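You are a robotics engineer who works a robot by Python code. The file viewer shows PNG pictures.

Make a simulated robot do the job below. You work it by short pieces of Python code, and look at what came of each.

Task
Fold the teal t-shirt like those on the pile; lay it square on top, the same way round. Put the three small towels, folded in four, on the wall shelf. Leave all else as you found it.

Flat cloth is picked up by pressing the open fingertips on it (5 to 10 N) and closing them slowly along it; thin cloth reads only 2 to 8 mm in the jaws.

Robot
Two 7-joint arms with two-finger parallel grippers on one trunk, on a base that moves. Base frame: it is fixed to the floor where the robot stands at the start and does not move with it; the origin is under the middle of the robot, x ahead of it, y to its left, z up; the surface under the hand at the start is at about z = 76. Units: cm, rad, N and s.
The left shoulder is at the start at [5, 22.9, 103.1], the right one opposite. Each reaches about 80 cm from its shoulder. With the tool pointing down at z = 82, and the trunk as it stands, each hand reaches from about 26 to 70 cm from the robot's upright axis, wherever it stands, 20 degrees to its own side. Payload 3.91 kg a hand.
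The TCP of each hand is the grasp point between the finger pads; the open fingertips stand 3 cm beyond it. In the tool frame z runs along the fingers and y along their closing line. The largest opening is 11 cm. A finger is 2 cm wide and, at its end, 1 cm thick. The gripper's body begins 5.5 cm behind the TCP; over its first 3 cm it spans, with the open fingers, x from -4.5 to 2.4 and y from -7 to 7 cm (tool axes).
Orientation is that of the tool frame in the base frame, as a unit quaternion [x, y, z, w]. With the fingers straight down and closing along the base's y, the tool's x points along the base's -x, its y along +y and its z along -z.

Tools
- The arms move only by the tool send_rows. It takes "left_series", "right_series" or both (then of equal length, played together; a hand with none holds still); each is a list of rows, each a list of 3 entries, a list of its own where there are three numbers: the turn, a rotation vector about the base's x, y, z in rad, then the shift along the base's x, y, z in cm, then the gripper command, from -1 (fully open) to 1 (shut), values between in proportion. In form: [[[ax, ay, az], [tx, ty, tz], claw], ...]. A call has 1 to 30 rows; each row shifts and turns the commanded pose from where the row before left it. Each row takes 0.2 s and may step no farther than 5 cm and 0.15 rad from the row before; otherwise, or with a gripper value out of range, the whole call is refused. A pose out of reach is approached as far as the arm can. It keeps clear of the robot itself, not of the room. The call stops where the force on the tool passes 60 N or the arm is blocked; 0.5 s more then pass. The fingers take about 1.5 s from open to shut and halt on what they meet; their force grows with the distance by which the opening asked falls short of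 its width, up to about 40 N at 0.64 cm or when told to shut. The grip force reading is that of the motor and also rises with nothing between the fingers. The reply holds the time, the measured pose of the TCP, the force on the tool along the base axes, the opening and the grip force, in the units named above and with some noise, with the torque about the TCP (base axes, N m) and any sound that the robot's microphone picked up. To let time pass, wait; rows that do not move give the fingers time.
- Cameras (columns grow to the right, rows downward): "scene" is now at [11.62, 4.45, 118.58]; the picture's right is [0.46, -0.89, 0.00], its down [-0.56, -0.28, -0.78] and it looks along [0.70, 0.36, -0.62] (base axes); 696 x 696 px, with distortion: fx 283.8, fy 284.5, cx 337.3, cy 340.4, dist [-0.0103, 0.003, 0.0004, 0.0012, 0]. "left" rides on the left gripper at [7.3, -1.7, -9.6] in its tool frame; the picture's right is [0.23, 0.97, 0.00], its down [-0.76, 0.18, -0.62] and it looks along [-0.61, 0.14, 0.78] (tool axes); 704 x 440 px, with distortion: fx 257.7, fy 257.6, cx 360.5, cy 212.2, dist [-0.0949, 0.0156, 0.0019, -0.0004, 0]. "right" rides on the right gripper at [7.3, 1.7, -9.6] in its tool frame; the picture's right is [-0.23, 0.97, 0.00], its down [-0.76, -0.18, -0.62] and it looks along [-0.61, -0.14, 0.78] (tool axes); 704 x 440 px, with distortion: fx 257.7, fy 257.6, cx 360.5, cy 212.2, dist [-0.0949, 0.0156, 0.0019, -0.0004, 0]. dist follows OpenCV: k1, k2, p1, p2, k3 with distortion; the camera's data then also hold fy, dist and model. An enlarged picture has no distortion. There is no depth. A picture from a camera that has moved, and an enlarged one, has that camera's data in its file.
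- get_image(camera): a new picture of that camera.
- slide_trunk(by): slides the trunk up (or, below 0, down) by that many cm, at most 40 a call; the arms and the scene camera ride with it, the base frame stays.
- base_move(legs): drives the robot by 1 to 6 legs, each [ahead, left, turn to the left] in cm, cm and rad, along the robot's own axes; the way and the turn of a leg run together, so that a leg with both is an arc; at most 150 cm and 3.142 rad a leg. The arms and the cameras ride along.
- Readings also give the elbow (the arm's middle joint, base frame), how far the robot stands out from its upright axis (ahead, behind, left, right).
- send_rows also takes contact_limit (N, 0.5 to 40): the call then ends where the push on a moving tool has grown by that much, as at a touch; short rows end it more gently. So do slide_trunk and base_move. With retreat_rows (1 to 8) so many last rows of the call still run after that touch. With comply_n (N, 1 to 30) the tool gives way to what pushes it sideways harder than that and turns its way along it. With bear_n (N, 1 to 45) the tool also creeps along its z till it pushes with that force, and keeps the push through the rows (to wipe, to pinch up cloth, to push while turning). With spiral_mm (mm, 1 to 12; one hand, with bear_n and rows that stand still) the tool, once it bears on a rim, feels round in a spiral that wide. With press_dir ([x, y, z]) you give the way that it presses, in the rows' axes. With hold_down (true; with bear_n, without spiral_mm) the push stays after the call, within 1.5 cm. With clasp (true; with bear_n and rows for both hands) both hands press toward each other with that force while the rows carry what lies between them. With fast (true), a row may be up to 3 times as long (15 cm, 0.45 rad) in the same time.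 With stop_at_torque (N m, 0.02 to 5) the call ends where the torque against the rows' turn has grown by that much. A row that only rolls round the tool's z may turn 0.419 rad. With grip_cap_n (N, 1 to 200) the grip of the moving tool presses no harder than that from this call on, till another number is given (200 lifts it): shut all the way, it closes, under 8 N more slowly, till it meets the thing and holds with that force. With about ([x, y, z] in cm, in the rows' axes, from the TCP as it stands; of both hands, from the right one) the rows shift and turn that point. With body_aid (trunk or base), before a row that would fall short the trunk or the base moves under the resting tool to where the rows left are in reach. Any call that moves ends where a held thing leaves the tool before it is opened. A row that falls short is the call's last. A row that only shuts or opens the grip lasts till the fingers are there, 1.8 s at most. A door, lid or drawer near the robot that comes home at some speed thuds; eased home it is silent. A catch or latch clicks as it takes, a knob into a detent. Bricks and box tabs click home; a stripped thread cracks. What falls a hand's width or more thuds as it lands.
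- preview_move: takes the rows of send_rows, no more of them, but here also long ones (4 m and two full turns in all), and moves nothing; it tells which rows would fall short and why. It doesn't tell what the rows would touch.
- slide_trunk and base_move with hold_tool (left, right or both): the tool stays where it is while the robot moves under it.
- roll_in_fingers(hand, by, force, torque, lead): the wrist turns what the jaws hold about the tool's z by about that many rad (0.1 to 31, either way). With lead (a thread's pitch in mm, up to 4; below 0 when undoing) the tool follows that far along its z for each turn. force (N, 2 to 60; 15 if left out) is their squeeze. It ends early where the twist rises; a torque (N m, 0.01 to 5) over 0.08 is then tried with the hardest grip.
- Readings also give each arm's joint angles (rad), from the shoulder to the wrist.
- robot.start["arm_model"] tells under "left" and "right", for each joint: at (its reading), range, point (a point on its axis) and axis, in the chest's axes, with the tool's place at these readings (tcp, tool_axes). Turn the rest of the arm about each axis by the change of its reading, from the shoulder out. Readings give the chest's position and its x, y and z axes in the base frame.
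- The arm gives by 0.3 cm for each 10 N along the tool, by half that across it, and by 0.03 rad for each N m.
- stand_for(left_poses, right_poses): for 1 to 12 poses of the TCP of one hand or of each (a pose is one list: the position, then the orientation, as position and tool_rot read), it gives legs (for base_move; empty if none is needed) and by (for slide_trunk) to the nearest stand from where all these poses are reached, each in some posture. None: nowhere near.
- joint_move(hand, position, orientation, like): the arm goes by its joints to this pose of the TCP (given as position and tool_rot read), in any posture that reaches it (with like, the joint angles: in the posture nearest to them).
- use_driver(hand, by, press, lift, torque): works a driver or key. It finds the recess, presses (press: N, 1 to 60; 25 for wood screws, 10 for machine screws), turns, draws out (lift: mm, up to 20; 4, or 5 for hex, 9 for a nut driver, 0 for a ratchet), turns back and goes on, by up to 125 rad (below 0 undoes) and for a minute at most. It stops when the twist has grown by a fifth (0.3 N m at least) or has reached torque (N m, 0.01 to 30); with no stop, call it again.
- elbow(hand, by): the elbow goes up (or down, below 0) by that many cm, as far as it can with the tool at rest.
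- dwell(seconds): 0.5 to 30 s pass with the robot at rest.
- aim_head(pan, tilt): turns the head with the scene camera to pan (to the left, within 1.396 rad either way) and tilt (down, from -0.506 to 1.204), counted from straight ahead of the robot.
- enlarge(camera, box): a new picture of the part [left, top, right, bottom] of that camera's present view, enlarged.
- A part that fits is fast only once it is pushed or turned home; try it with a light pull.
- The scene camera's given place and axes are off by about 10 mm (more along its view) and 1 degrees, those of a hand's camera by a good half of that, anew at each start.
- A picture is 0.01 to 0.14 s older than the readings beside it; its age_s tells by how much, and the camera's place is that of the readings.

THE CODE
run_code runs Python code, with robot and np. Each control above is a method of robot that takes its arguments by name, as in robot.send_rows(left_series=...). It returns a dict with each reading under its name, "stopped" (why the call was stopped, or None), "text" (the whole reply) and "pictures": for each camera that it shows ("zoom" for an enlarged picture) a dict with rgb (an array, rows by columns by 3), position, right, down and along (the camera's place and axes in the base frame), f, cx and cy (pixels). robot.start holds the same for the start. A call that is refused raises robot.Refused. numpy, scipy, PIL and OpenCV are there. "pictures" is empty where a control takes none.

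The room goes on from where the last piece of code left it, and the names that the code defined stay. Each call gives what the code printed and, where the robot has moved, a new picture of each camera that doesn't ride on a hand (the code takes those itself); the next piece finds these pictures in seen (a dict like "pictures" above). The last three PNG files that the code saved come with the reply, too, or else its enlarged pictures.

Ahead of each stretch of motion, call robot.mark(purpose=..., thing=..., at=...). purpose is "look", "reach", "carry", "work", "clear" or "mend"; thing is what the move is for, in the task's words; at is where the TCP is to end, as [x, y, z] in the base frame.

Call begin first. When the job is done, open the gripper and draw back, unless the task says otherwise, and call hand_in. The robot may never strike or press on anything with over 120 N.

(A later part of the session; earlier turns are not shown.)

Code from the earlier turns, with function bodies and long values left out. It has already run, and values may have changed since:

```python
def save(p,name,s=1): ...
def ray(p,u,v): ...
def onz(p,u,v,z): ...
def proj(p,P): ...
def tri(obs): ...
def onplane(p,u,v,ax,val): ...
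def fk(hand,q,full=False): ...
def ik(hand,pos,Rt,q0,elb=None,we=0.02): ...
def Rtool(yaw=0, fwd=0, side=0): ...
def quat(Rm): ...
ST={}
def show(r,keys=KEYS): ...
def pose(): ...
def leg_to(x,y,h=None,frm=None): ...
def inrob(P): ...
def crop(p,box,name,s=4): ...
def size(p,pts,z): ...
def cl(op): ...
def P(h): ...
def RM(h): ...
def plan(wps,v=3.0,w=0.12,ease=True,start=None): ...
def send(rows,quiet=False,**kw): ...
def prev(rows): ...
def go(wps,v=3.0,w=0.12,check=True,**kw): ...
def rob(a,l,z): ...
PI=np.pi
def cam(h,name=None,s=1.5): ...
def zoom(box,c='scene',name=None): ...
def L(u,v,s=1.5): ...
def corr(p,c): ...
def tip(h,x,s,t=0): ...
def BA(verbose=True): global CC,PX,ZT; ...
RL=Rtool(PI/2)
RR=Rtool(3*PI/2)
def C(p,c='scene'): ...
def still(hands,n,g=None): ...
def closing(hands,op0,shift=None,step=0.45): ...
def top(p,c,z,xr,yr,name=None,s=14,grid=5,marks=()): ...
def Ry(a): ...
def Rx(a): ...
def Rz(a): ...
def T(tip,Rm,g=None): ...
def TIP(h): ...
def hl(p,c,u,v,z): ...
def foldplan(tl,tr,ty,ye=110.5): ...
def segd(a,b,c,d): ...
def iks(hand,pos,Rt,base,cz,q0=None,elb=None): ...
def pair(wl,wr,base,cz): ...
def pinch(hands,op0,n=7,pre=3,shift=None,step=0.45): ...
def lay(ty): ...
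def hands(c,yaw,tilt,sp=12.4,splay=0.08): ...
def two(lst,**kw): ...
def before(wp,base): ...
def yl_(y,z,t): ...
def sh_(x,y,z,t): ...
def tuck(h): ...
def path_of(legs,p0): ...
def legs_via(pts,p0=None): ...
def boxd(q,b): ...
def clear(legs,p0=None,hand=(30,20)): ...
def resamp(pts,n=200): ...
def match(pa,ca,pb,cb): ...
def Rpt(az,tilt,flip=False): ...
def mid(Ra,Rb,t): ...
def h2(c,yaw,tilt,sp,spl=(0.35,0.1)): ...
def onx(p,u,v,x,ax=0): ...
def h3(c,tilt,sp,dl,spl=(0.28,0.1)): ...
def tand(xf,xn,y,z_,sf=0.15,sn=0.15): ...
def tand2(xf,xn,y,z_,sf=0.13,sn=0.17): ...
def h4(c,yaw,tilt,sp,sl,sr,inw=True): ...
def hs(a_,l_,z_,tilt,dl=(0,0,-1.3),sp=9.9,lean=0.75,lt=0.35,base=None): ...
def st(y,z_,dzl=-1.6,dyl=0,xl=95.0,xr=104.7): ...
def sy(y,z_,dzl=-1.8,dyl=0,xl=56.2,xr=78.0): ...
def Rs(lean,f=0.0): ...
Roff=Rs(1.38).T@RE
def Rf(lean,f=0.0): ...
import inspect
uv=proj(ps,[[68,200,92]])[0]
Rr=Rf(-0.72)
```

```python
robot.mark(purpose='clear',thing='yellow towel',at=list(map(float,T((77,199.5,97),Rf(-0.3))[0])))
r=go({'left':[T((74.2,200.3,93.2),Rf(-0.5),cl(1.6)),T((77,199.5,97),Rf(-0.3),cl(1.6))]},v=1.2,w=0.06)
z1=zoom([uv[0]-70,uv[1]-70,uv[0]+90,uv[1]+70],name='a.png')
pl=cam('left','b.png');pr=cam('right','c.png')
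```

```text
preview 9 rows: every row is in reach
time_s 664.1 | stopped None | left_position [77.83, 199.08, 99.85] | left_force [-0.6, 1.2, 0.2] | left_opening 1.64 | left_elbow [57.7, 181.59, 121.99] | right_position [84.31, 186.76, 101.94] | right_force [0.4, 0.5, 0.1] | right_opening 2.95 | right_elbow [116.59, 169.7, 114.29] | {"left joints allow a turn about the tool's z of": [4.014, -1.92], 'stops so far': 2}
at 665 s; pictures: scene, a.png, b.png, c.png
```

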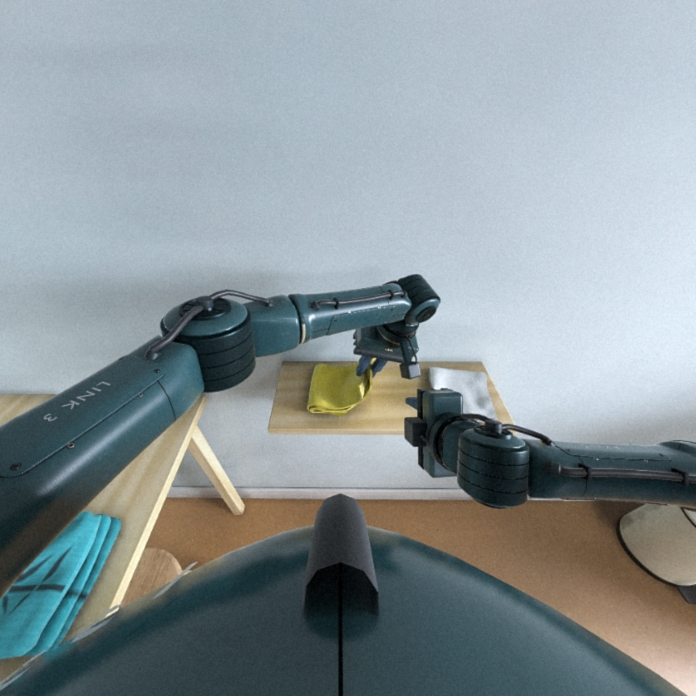

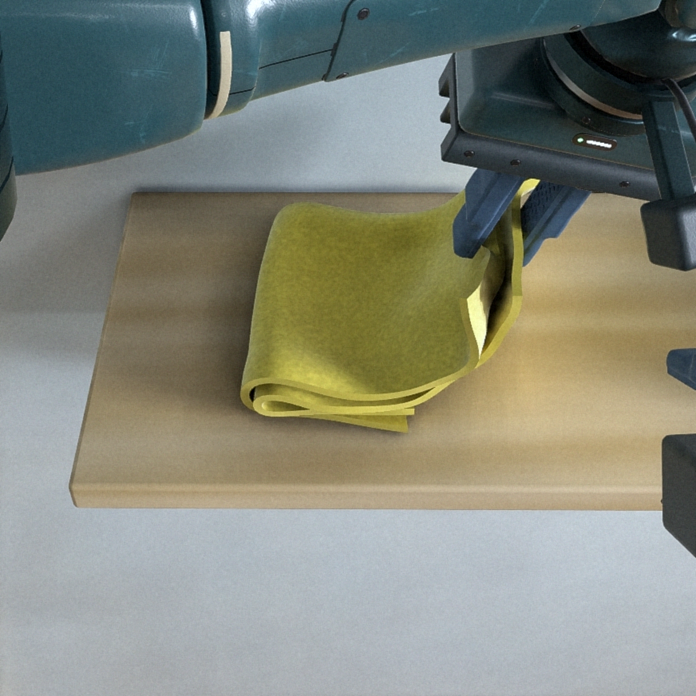

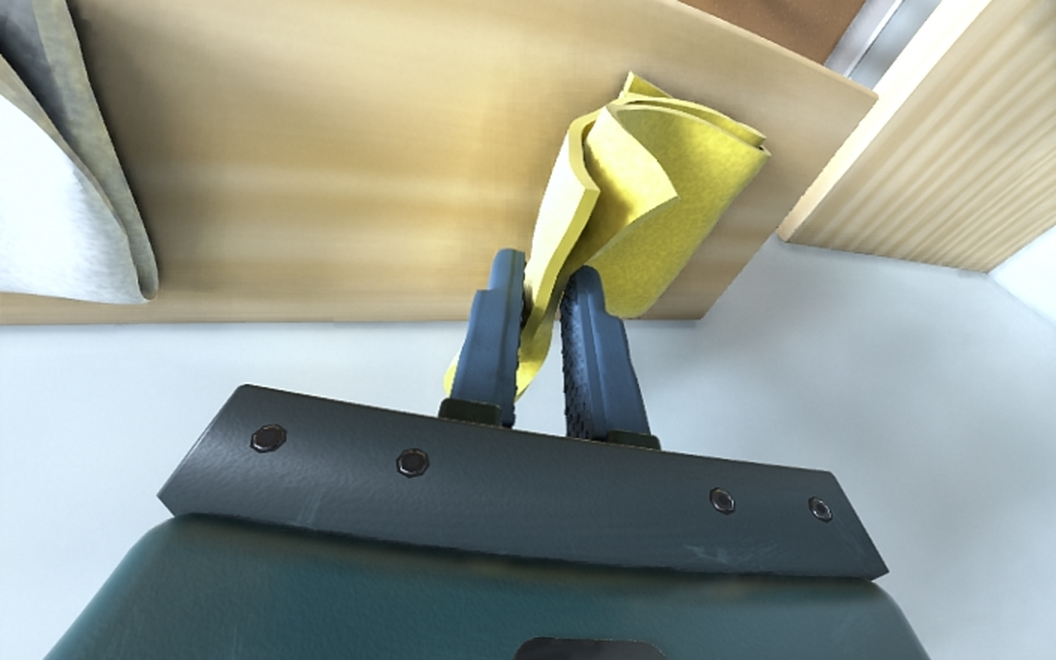

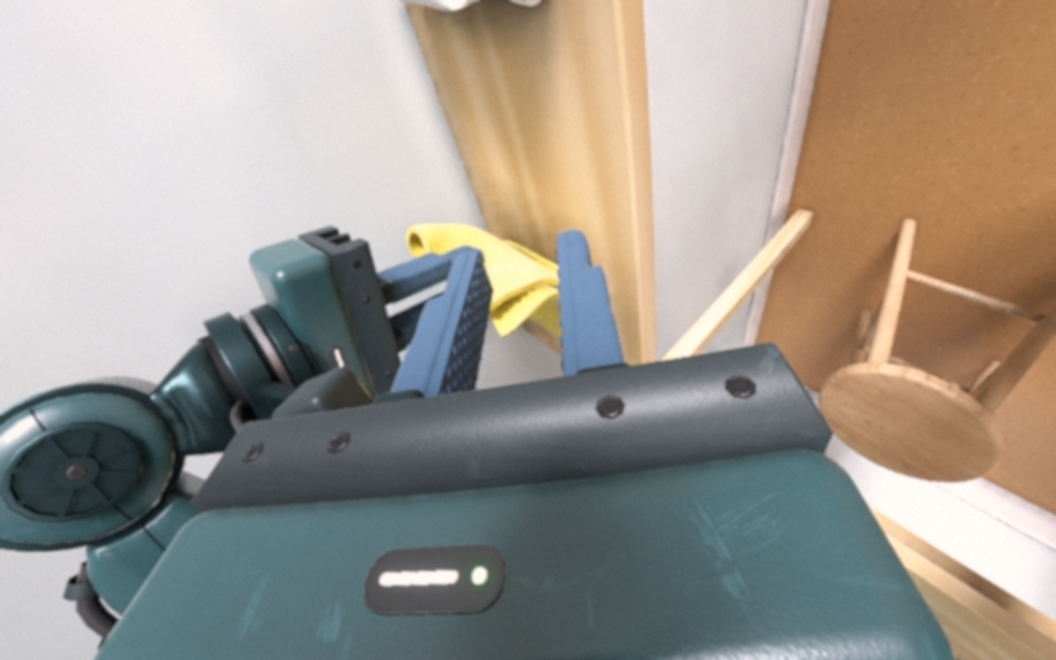

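```python
robot.mark(purpose='mend',thing='yellow towel',at=list(map(float,T((59.3,200.3,99.5),Rf(0.1))[0])))
wp=[T((72,200.2,101.6),Rf(-0.2)),T((65,200.3,103.6),Rf(-0.05)),T((59.3,200.3,99.5),Rf(0.1))]
assert prev(plan({'left':wp},v=1.5,w=0.06))
r=send(still(['left'],1,1.0))
r=go({'left':wp},v=1.5,w=0.06)
z1=zoom([uv[0]-70,uv[1]-70,uv[0]+90,uv[1]+70],name='a.png')
pl=cam('left','b.png');pr=cam('right','c.png')
```

```text
preview 16 rows: every row is in reach
time_s 665.3 | stopped None | left_position [77.9, 199.07, 99.81] | left_force [-0.4, 1.1, 0.3] | left_opening 0.64 | left_elbow [57.8, 181.59, 121.99] | right_position [84.31, 186.76, 101.95] | right_force [0.5, 0.6, 0.0] | right_opening 2.95 | right_elbow [116.59, 169.7, 114.29] | {'left_mean force': [-0.49, 1.16, 0.18], 'right_mean force': [0.35, 0.51, 0.04], "left joints allow a turn about the tool's z of": [4.014, -1.92], 'stops so far': 2}
preview 16 rows: every row is in reach
time_s 669.0 | stopped None | left_position [59.01, 199.94, 102.5] | left_force [-0.4, 1.3, 0.0] | left_opening 0.64 | left_elbow [33.4, 179.11, 121.5] | right_position [84.34, 186.78, 101.97] | right_force [0.2, 0.6, 0.3] | right_opening 2.95 | right_elbow [116.59, 169.7, 114.29] | {"left joints allow a turn about the tool's z of": [4.014, -2.443], 'stops so far': 2}
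at 669 s; pictures: scene, a.png, b.png, c.png
```

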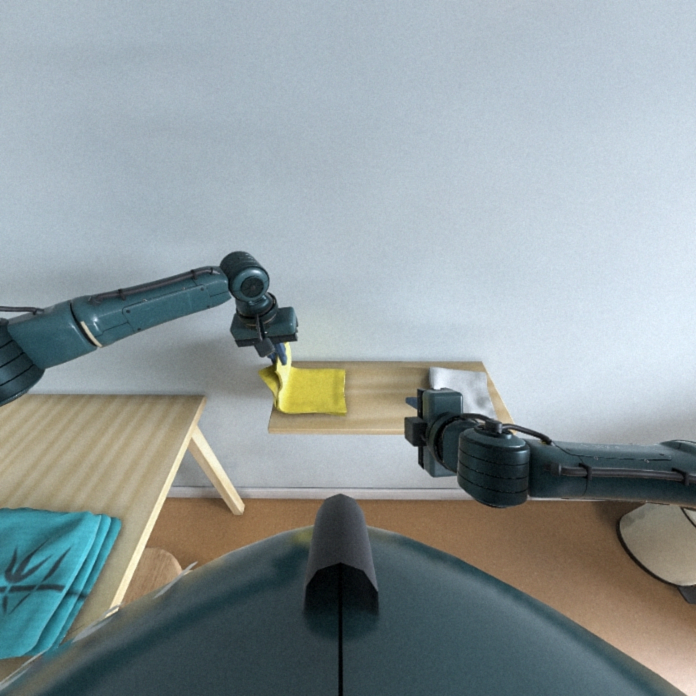

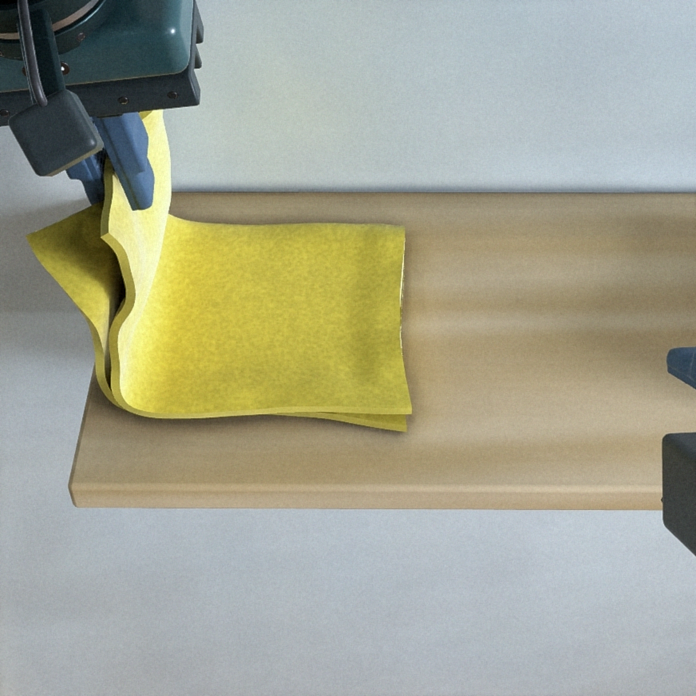

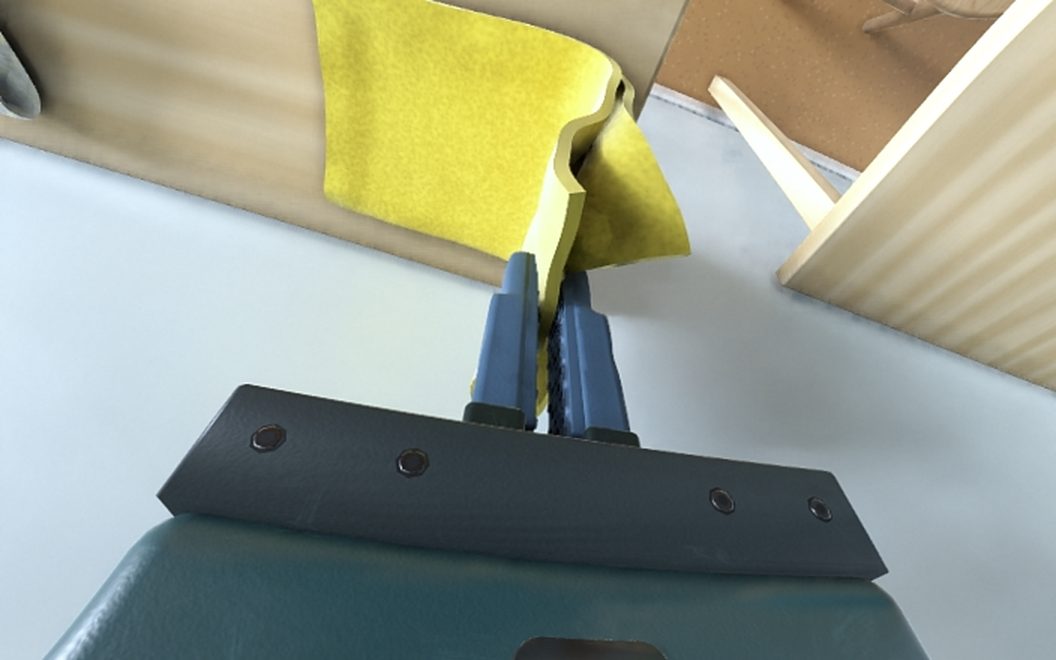

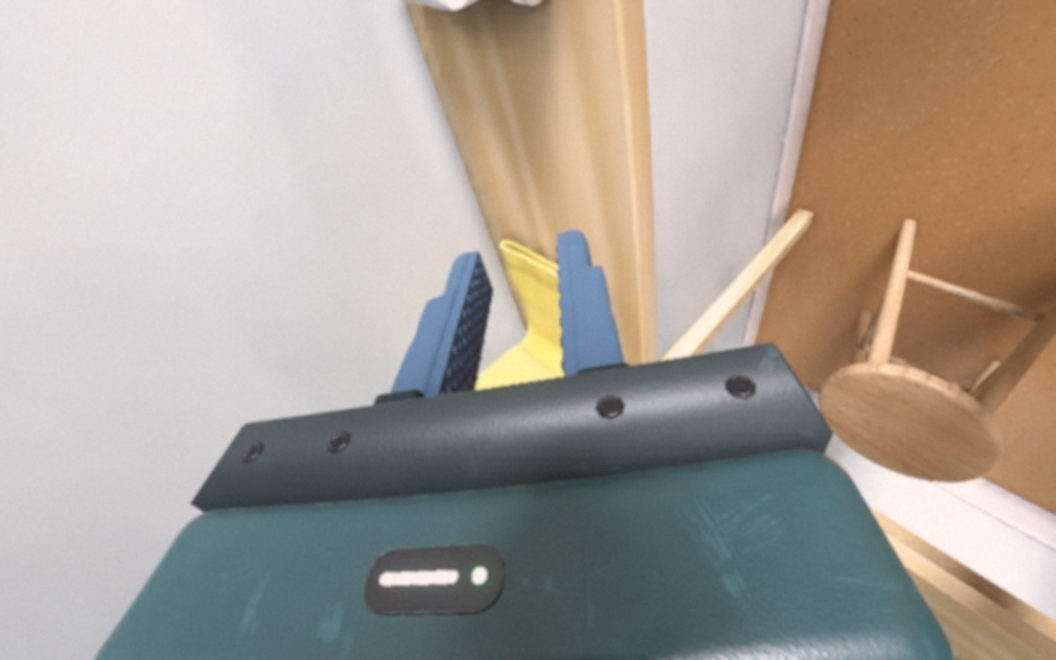

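```python
robot.mark(purpose='work',thing='yellow towel',at=list(map(float,T((69.3,200.3,93.4),Rf(-0.72))[0])))
wp=[T((64.3,200.3,96.8),Rf(-0.3)),T((69.3,200.3,93.4),Rf(-0.72))]
r=go({'left':wp},v=1.2,w=0.08,quiet=True)
z0=zoom([uv[0]-70,uv[1]-70,uv[0]+90,uv[1]+70],name='c.png')
robot.mark(purpose='clear',thing='yellow towel',at=list(map(float,T((69.9,200.3,94.0),Rf(-0.6))[0])))
r=go({'left':[T((69.9,200.3,94.0),Rf(-0.6),cl(4.6))]},v=0.3,w=0.025)
z1=zoom([uv[0]-70,uv[1]-70,uv[0]+90,uv[1]+70],name='a.png')
pl=cam('left','b.png')
```

```text
preview 13 rows: every row is in reach
preview 6 rows: every row is in reach
time_s 673.7 | stopped None | left_position [71.59, 199.84, 96.47] | left_force [-0.4, 1.1, 0.2] | left_opening 4.62 | left_elbow [58.31, 181.0, 120.01] | right_position [84.31, 186.77, 101.97] | right_force [0.4, 0.6, 0.2] | right_opening 2.95 | right_elbow [116.59, 169.7, 114.29] | {"left joints allow a turn about the tool's z of": [4.014, -2.094], 'stops so far': 2}
at 674 s; pictures: scene, c.png, a.png, b.png
```

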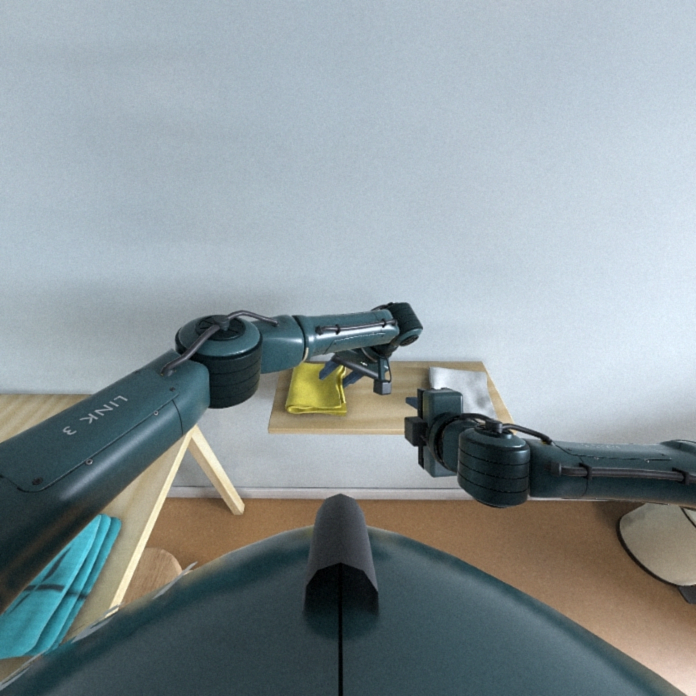

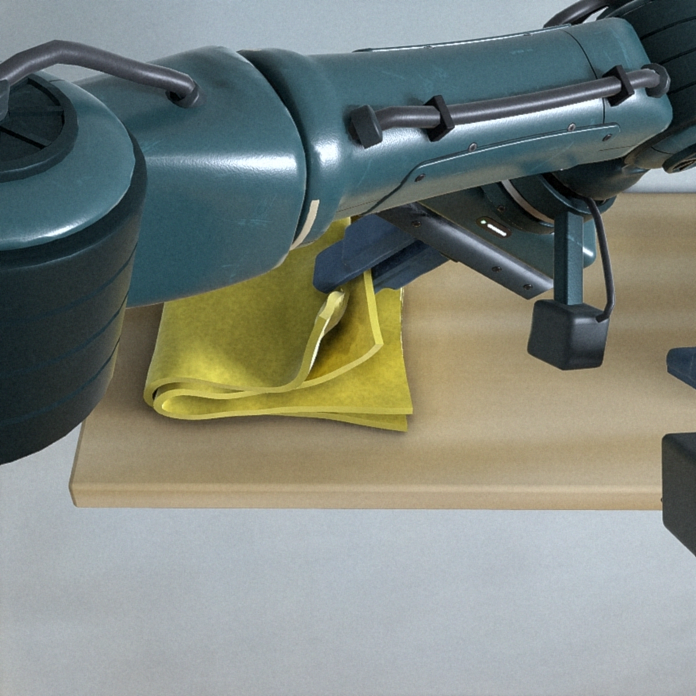

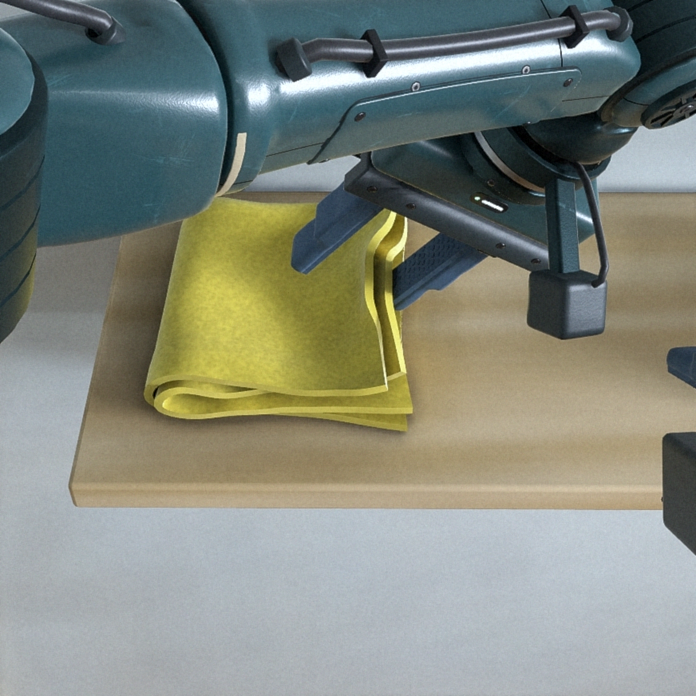

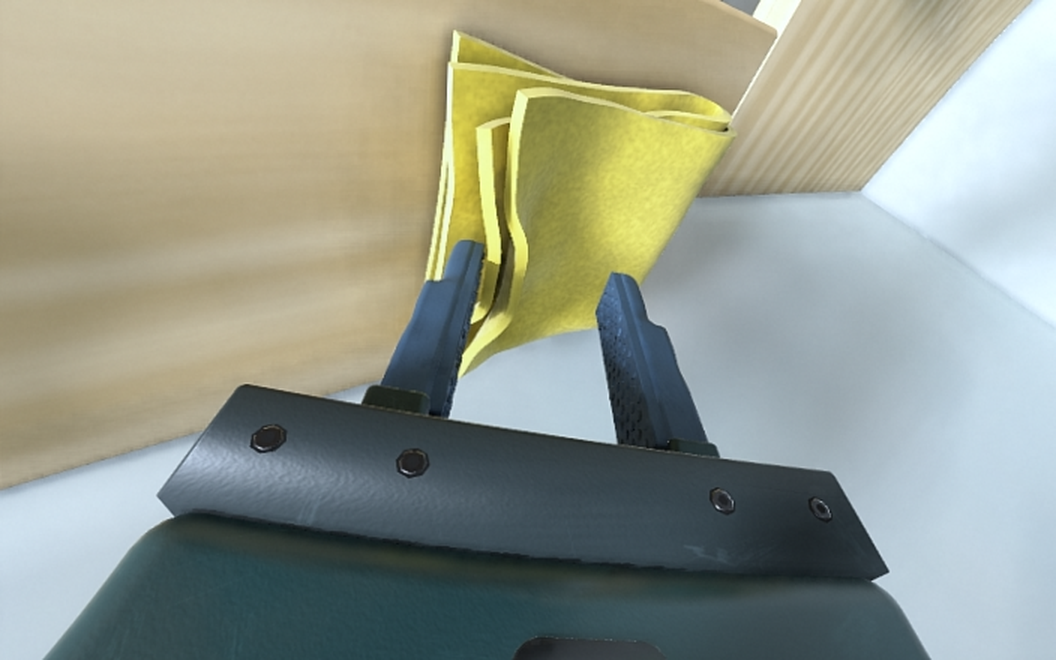

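```python
robot.mark(purpose='clear',thing='yellow towel',at=list(map(float,T((76,198,101),Rf(-0.25))[0])))
r=go({'left':[T((72.6,200.3,94.2),Rf(-0.5),cl(5.4)),T((74.5,200,97),Rf(-0.4),cl(5.4)),T((76,198,101),Rf(-0.25),cl(5.4))]},v=1.2,w=0.06)
z1=zoom([uv[0]-70,uv[1]-70,uv[0]+90,uv[1]+70],name='a.png')
pl=cam('left','b.png');pr=cam('right','c.png')
```

```text
preview 10 rows: every row is in reach
time_s 676.1 | stopped None | left_position [76.78, 197.64, 103.84] | left_force [-0.2, 1.3, 0.2] | left_opening 5.52 | left_elbow [54.11, 182.8, 123.42] | right_position [84.33, 186.78, 101.97] | right_force [0.4, 0.6, 0.2] | right_opening 2.95 | right_elbow [116.59, 169.7, 114.29] | {"left joints allow a turn about the tool's z of": [4.189, -1.92], 'stops so far': 2}
at 676 s; pictures: scene, a.png, b.png, c.png
```

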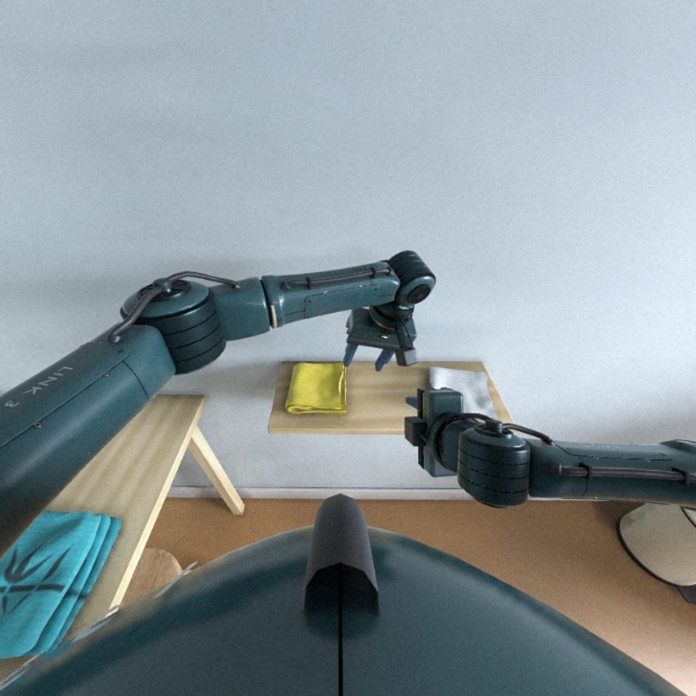

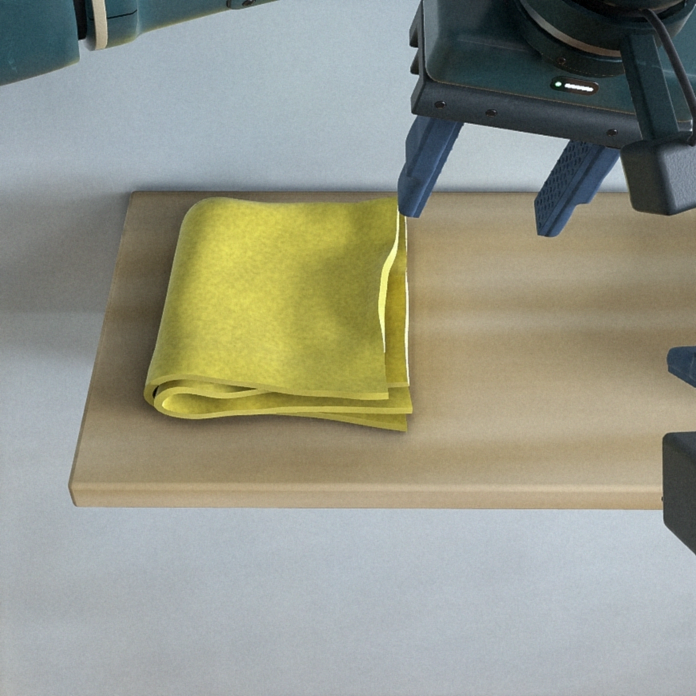

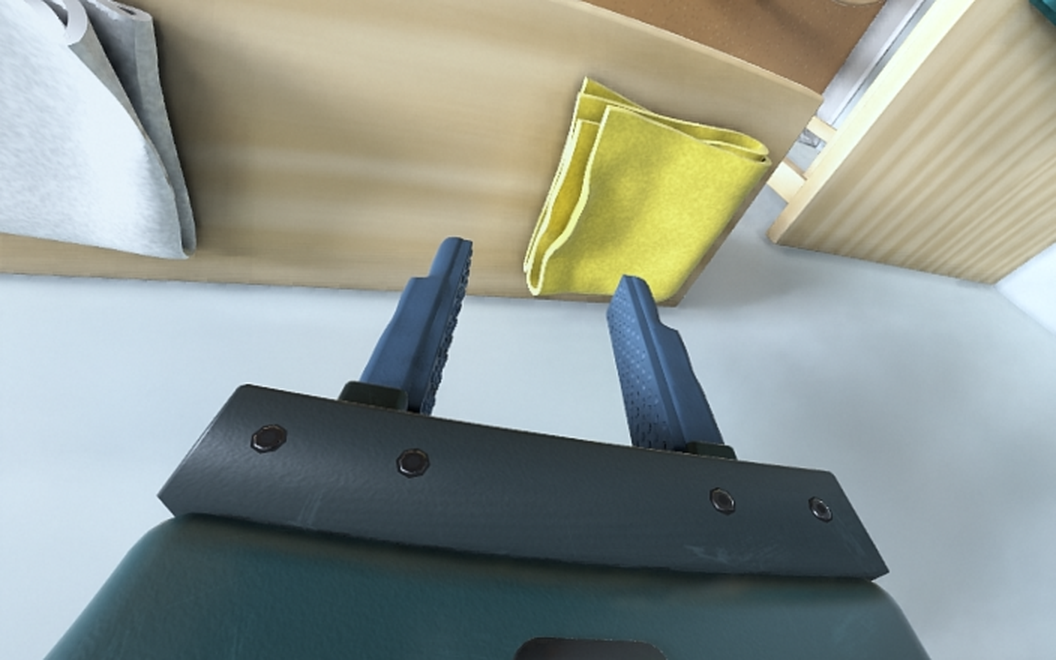

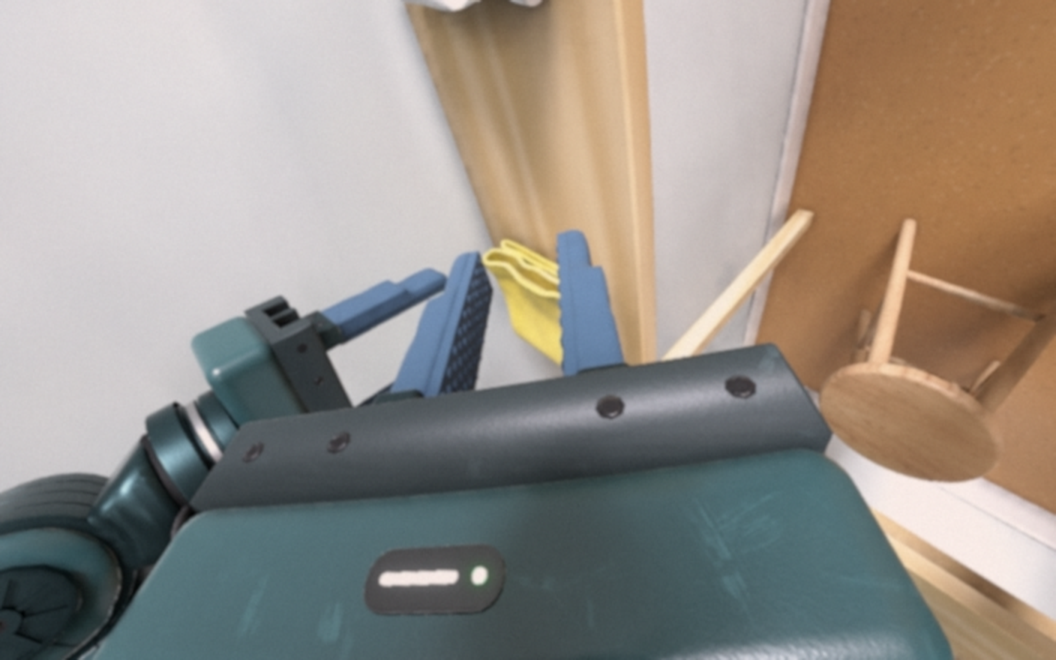

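```python
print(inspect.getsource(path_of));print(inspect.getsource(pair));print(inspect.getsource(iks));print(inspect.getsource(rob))
print(RL.round(2),RR.round(2),Roff.round(2),sep='\n')
lg=legs_via([(64,134,PI)]);print(lg)
pp=np.array(path_of(lg));print(pp[::max(1,len(pp)//10)].round(1))
print([np.linalg.norm(pp[:,:2]-f,axis=1).min() for f in([32.5,150.5],[32.7,182])])
print({k:v for k,v in ST.items() if 'joint' in k or 'stands' in k})
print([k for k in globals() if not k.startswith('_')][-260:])
```

```text
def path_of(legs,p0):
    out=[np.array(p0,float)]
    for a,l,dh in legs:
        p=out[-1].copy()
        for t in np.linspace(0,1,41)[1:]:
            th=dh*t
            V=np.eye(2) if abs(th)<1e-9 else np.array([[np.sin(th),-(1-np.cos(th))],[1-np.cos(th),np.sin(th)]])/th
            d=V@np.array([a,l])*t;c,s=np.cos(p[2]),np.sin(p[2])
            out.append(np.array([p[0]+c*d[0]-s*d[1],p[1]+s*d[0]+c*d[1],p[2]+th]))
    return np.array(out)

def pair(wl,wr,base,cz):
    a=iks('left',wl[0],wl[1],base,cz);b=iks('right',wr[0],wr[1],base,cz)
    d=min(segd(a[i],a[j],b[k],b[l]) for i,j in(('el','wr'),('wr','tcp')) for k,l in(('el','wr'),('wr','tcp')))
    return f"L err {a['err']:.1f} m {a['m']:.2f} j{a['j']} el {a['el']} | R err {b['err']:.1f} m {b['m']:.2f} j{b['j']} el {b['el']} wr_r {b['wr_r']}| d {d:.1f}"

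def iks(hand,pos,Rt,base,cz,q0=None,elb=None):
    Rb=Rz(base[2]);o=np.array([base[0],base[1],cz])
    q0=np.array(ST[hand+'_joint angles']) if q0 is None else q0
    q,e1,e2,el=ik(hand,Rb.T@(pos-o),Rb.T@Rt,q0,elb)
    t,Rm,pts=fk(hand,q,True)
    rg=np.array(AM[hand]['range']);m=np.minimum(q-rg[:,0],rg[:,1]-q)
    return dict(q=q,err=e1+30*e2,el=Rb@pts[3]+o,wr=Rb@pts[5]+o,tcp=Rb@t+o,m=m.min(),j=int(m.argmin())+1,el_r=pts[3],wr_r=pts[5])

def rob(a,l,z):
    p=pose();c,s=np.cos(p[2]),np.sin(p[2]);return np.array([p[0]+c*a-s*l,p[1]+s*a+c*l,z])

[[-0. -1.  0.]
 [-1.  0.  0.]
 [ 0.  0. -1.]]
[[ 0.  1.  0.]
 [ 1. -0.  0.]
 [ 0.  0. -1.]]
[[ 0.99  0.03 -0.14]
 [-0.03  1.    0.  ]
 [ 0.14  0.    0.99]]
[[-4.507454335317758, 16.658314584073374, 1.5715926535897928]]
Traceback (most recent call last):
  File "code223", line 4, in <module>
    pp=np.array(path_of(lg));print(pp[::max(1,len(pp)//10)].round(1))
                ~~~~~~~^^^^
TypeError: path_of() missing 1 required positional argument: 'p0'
at 676 s; pictures: none, as the robot has not moved
```

```python
pp=np.array(path_of(lg,pose()));print(pp[::4].round(1))
print([np.linalg.norm(pp[:,:2]-f,axis=1).min() for f in([32.5,150.5],[32.7,182])])
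print({k:v for k,v in ST.items() if 'joint' in k or 'stands' in k})
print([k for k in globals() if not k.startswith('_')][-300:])
```

```text
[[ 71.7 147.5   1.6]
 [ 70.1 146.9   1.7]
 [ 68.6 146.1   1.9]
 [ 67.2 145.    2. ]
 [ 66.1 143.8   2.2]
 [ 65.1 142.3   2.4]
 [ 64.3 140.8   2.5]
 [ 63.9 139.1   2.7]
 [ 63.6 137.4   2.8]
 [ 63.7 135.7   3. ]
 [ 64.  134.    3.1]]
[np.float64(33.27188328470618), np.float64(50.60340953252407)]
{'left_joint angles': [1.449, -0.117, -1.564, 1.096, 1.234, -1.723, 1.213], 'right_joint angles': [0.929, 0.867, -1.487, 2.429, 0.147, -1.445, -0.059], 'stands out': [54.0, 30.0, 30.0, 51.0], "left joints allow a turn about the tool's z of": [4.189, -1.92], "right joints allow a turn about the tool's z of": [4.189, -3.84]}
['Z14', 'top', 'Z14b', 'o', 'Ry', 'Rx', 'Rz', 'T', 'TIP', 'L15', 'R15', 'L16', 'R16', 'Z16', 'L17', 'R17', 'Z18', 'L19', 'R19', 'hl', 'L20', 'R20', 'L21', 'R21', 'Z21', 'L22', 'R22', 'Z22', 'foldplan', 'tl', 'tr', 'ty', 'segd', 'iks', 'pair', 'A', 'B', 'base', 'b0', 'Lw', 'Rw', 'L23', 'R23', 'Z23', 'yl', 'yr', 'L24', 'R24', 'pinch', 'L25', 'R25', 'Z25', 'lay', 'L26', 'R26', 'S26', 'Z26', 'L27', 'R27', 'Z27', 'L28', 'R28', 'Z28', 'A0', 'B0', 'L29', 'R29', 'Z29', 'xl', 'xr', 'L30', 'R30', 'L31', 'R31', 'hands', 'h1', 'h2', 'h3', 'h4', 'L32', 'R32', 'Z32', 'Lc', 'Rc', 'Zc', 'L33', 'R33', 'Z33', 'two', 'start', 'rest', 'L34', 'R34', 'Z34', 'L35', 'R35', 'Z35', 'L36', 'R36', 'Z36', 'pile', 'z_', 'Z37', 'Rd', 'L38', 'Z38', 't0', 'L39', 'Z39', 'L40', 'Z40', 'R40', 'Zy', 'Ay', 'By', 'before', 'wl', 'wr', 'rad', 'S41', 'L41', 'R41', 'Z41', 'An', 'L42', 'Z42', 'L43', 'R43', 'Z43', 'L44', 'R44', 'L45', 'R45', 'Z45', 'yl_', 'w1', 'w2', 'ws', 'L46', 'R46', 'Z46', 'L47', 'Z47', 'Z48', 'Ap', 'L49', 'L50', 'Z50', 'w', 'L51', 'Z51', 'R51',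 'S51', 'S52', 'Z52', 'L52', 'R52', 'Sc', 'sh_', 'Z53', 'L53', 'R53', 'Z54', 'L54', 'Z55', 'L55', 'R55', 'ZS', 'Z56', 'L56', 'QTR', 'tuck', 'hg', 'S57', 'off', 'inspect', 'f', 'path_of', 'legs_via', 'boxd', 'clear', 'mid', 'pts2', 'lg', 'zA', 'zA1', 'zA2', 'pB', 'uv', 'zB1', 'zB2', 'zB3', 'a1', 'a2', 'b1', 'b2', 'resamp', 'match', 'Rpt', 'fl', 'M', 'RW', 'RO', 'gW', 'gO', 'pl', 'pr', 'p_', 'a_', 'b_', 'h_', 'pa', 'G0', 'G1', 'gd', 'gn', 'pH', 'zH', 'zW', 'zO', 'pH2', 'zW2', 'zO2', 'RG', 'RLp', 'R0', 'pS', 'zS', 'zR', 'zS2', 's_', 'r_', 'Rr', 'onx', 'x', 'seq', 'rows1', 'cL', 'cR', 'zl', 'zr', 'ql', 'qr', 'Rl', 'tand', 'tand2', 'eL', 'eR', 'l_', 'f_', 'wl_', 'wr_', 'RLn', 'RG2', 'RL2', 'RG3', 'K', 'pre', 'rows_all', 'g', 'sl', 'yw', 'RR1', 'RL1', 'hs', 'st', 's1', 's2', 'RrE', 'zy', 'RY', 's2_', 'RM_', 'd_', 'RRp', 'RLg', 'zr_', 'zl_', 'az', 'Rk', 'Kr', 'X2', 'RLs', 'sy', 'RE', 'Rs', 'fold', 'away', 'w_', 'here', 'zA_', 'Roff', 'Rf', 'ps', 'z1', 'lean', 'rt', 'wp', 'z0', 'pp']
at 676 s; pictures: none, as the robot has not moved
```

```python
robot.mark(purpose='reach',thing='orange towel',at=[22,141.5,80])
r=robot.base_move(legs=lg);show(r)
ps=cam('scene');u2=proj(ps,[[8,146,77]])[0];print(u2)
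zO=zoom([u2[0]-110,u2[1]-110,u2[0]+110,u2[1]+110],name='a.png')
pl=cam('left','b.png');pr=cam('right','c.png');print(TIP('left'),TIP('right'))
```

```text
time_s 680.2 | stopped None | left_position [13.43, 137.82, 103.82] | left_tool_rot [0.99, 0.016, -0.067, 0.126] | left_force [-1.1, -0.3, 0.4] | left_opening 5.52 | left_joint angles [1.447, -0.115, -1.564, 1.096, 1.234, -1.723, 1.213] | left_elbow [28.78, 115.48, 123.38] | right_position [24.11, 145.7, 102.0] | right_tool_rot [0.616, 0.669, -0.333, -0.249] | right_force [-0.6, 0.1, 0.1] | right_opening 2.95 | right_joint angles [0.929, 0.866, -1.487, 2.429, 0.147, -1.445, -0.059] | right_elbow [40.31, 178.39, 114.31] | robot x, y, heading [63.51, 134.11, -3.12] | stands out [54.0, 30.0, 30.0, 51.0] | chest position [63.8, 133.64, 127.11] | head pan, tilt [0.002, 0.702] | {'stops so far': 2}
[389.27 424.99]
[ 13.04 137.07 100.94] [ 21.88 145.28 100.04]
at 680 s; pictures: scene, a.png, b.png, c.png
```

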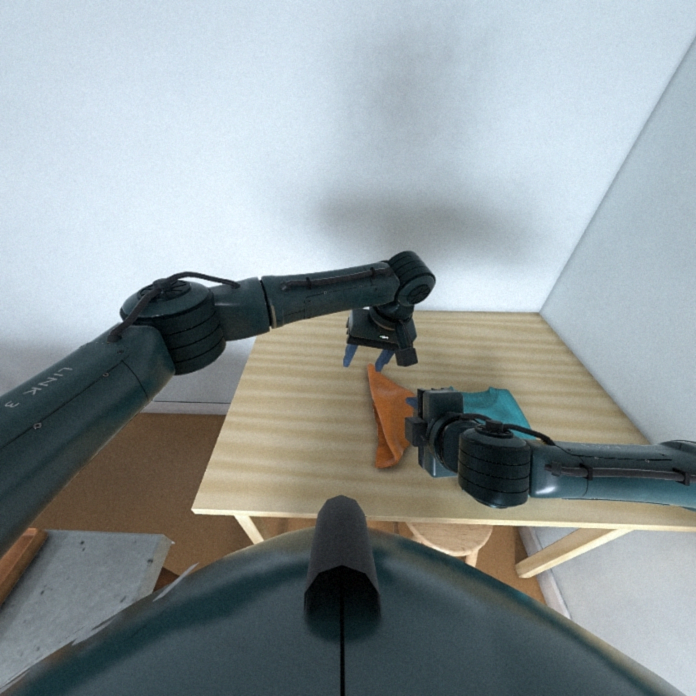

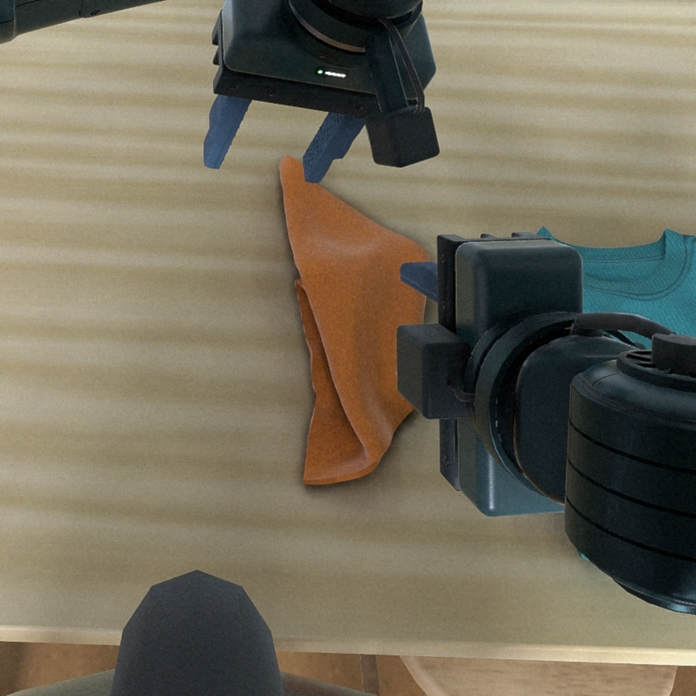

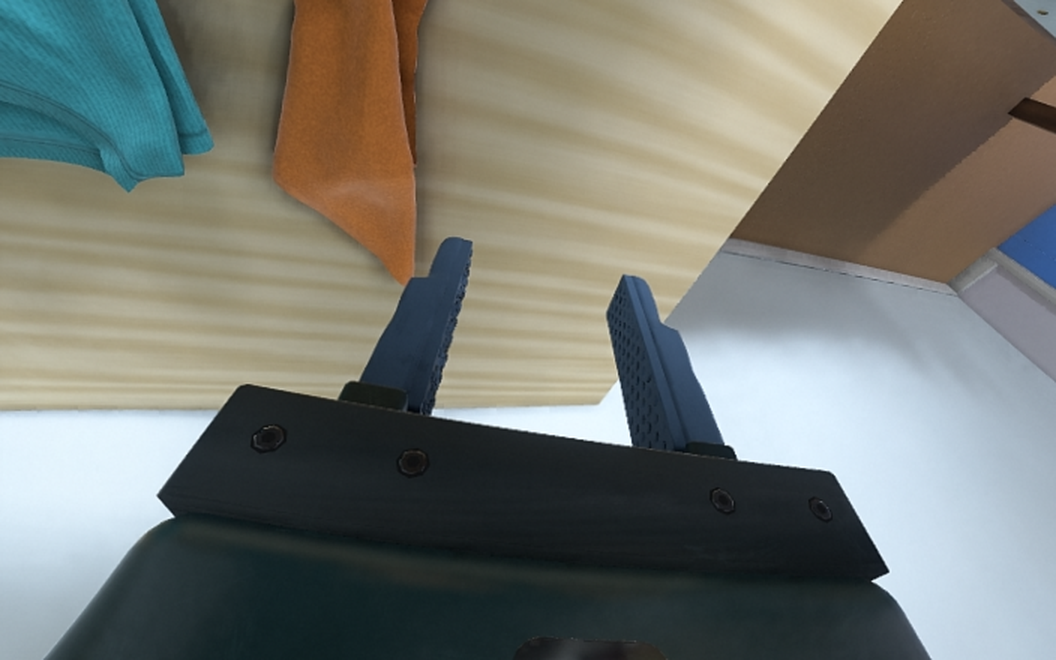

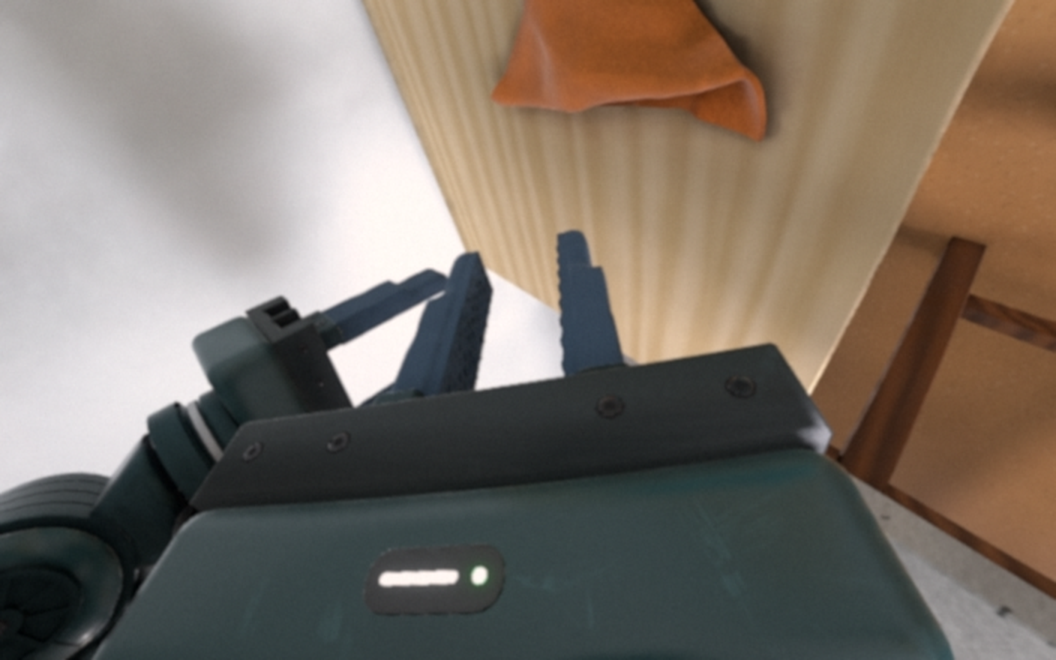

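```python
u2=proj(ps,[[15,145,77]])[0]
zO=zoom([u2[0]-50,u2[1]-60,u2[0]+50,u2[1]+40],name='a.png')
zr=zoom([310,0,530,130],'right','b.png')
zl=zoom([150,0,330,200],'left','c.png')
print(onz(C(ps),172,541,76),onz(C(ps),192,510,76.1))
```

```text
[ 37.21 100.42  76.  ] [ 31.68 102.12  76.1 ]
at 680 s; pictures: a.png, b.png, c.png
```

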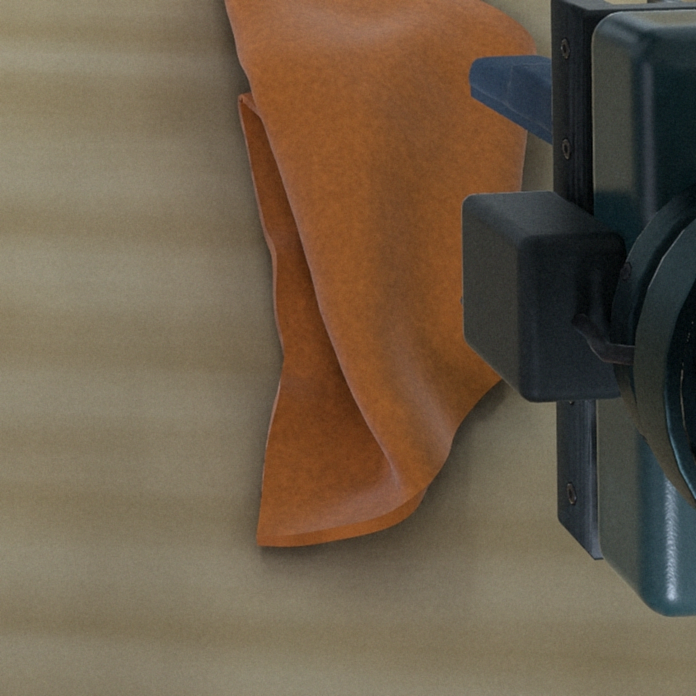

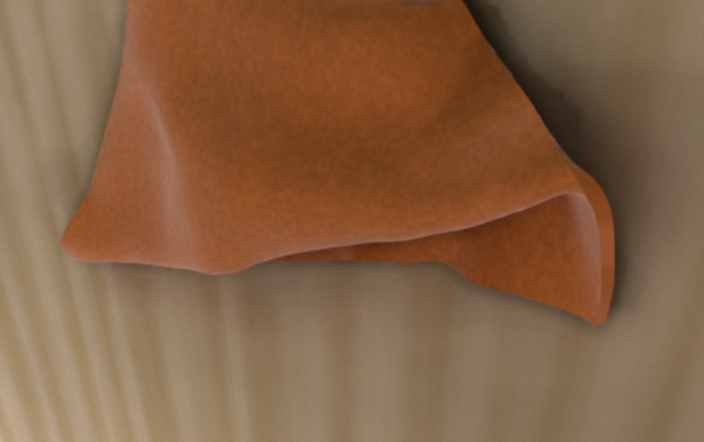

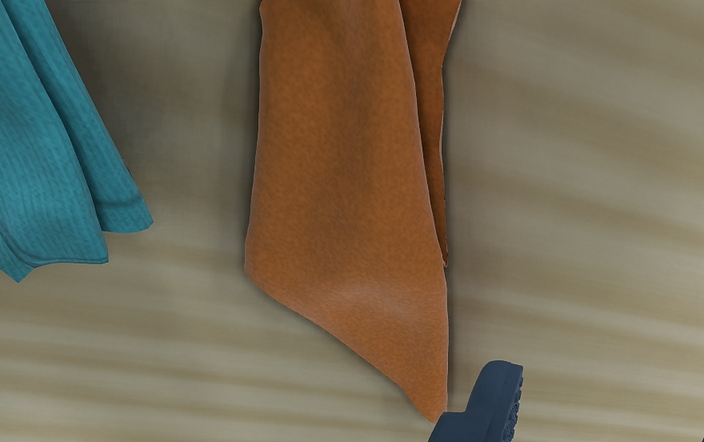

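```python
cz=C(zO);cr=C(zr,'right')
print(tri([(cz,258,544),(cr,602,322)]))
print(tri([(cz,400,500),(cr,575,193)]))
print(tri([(cz,282,362),(cr,468,279)]))
for q in[(258,544),(330,538),(400,520),(262,500),(272,430),(282,362),(240,96)]: print(q,onz(cz,*q,76.8).round(1))
cl_=C(zl,'left')
for q in[(437,424),(246,268),(447,265),(448,300),(262,5)]: print(q,onz(cl_,*q,76.6).round(1))
b=pose();czz=ST['chest position'][2]
RG=Rtool(PI+0.3,1.35)
for tip in[(12,155,104),(10,155,103),(8,155,103),(8,150,103),(5,145,102)]:
    print(tip,pair(T((19.5,143,76.5),RL),T(tip,RG),b,czz))
print(pair(T((3,133,122),Rpt(PI-0.1,1.0,True)),T((5,140,102),RG),b,czz))
```

```text
(array([ 21.58, 141.  ,  77.65]), [0.34169195211594716, 0.34169195211594755])
(array([ 20.68, 145.54,  79.33]), [0.4105222583464218, 0.41052225834642203])
(array([ 16.18, 142.16,  78.53]), [0.1954461724531216, 0.19544617245312754])
(258, 544) [ 21.6 141.1  76.8]
(330, 538) [ 21.3 143.5  76.8]
(400, 520) [ 20.6 145.9  76.8]
(262, 500) [ 20.1 141.4  76.8]
(272, 430) [ 17.5 141.9  76.8]
(282, 362) [ 15.  142.4  76.8]
(240, 96) [  3.5 141.6  76.8]
(437, 424) [-11.1 141.3  76.6]
(246, 268) [  1.7 153.4  76.6]
(447, 265) [  4.2 141.2  76.6]
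(448, 300) [  1.6 141.   76.6]
(262, 5) [ 15.6 150.1  76.6]
(12, 155, 104) L err 0.0 m 0.16 j2 el [ 33.7  119.79 111.32] | R err 0.0 m 0.33 j4 el [ 57.63 176.93 103.37] wr_r [ 30.41 -27.91 -18.29]| d 15.0
(10, 155, 103) L err 0.0 m 0.16 j2 el [ 33.7  119.79 111.32] | R err 0.0 m 0.42 j4 el [ 55.95 176.71 103.27] wr_r [ 32.41 -27.95 -19.28]| d 15.3
(8, 155, 103) L err 0.0 m 0.16 j2 el [ 33.7  119.79 111.32] | R err 0.0 m 0.48 j4 el [ 53.93 176.85 103.66] wr_r [ 34.41 -27.99 -19.28]| d 16.0
(8, 150, 103) L err 0.0 m 0.16 j2 el [ 33.7  119.79 111.32] | R err 0.0 m 0.47 j4 el [ 51.36 175.27 102.96] wr_r [ 34.52 -23.   -19.28]| d 11.9
(5, 145, 102) L err 0.0 m 0.16 j2 el [ 33.7  119.79 111.32] | R err 0.0 m 0.61 j4 el [ 47.06 171.78 102.13] wr_r [ 37.63 -18.06 -20.28]| d 8.9
L err 0.0 m 0.71 j2 el [ 30.89 102.83 137.43] | R err 0.0 m 0.66 j4 el [ 44.25 169.4  102.22] wr_r [ 37.74 -13.06 -20.28]| d 22.6
at 680 s; pictures: none, as the robot has not moved
```

```python
RP=Rx(0.1)@RL
tipA=np.array([20.3,142.5,81.0])
wl=[T((16,136,92),mid(RM('left'),RP,0.65),cl(4.4)),T(tipA,RP,cl(4.4))]
wr=[T((15,155,102),mid(RM('right'),RG,0.65),cl(3.0)),T((10,157,103),RG,cl(3.0))]
robot.mark(purpose='reach',thing='orange towel',at=list(map(float,wl[-1][0])))
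r=go({'left':wl,'right':wr},v=3.0,w=0.13)
pl=cam('left','b.png');zl=zoom([280,80,480,260],'left','c.png')
zO=zoom([u2[0]-50,u2[1]-60,u2[0]+50,u2[1]+40],name='a.png');print(TIP('left'))
```

```text
preview 14 rows: every row is in reach
time_s 684.1 | stopped None | left_position [20.31, 142.31, 84.01] | left_force [-1.2, -0.5, 0.2] | left_opening 4.35 | left_elbow [31.8, 114.6, 113.09] | right_position [12.81, 157.84, 103.74] | right_force [-0.5, 0.6, 0.5] | right_opening 2.95 | right_elbow [51.01, 184.22, 115.09] | {"left joints allow a turn about the tool's z of": [2.618, -3.491], "right joints allow a turn about the tool's z of": [3.665, -5.236], 'stops so far': 2}
[ 20.31 142.61  81.02]
at 684 s; pictures: scene, b.png, c.png, a.png
```

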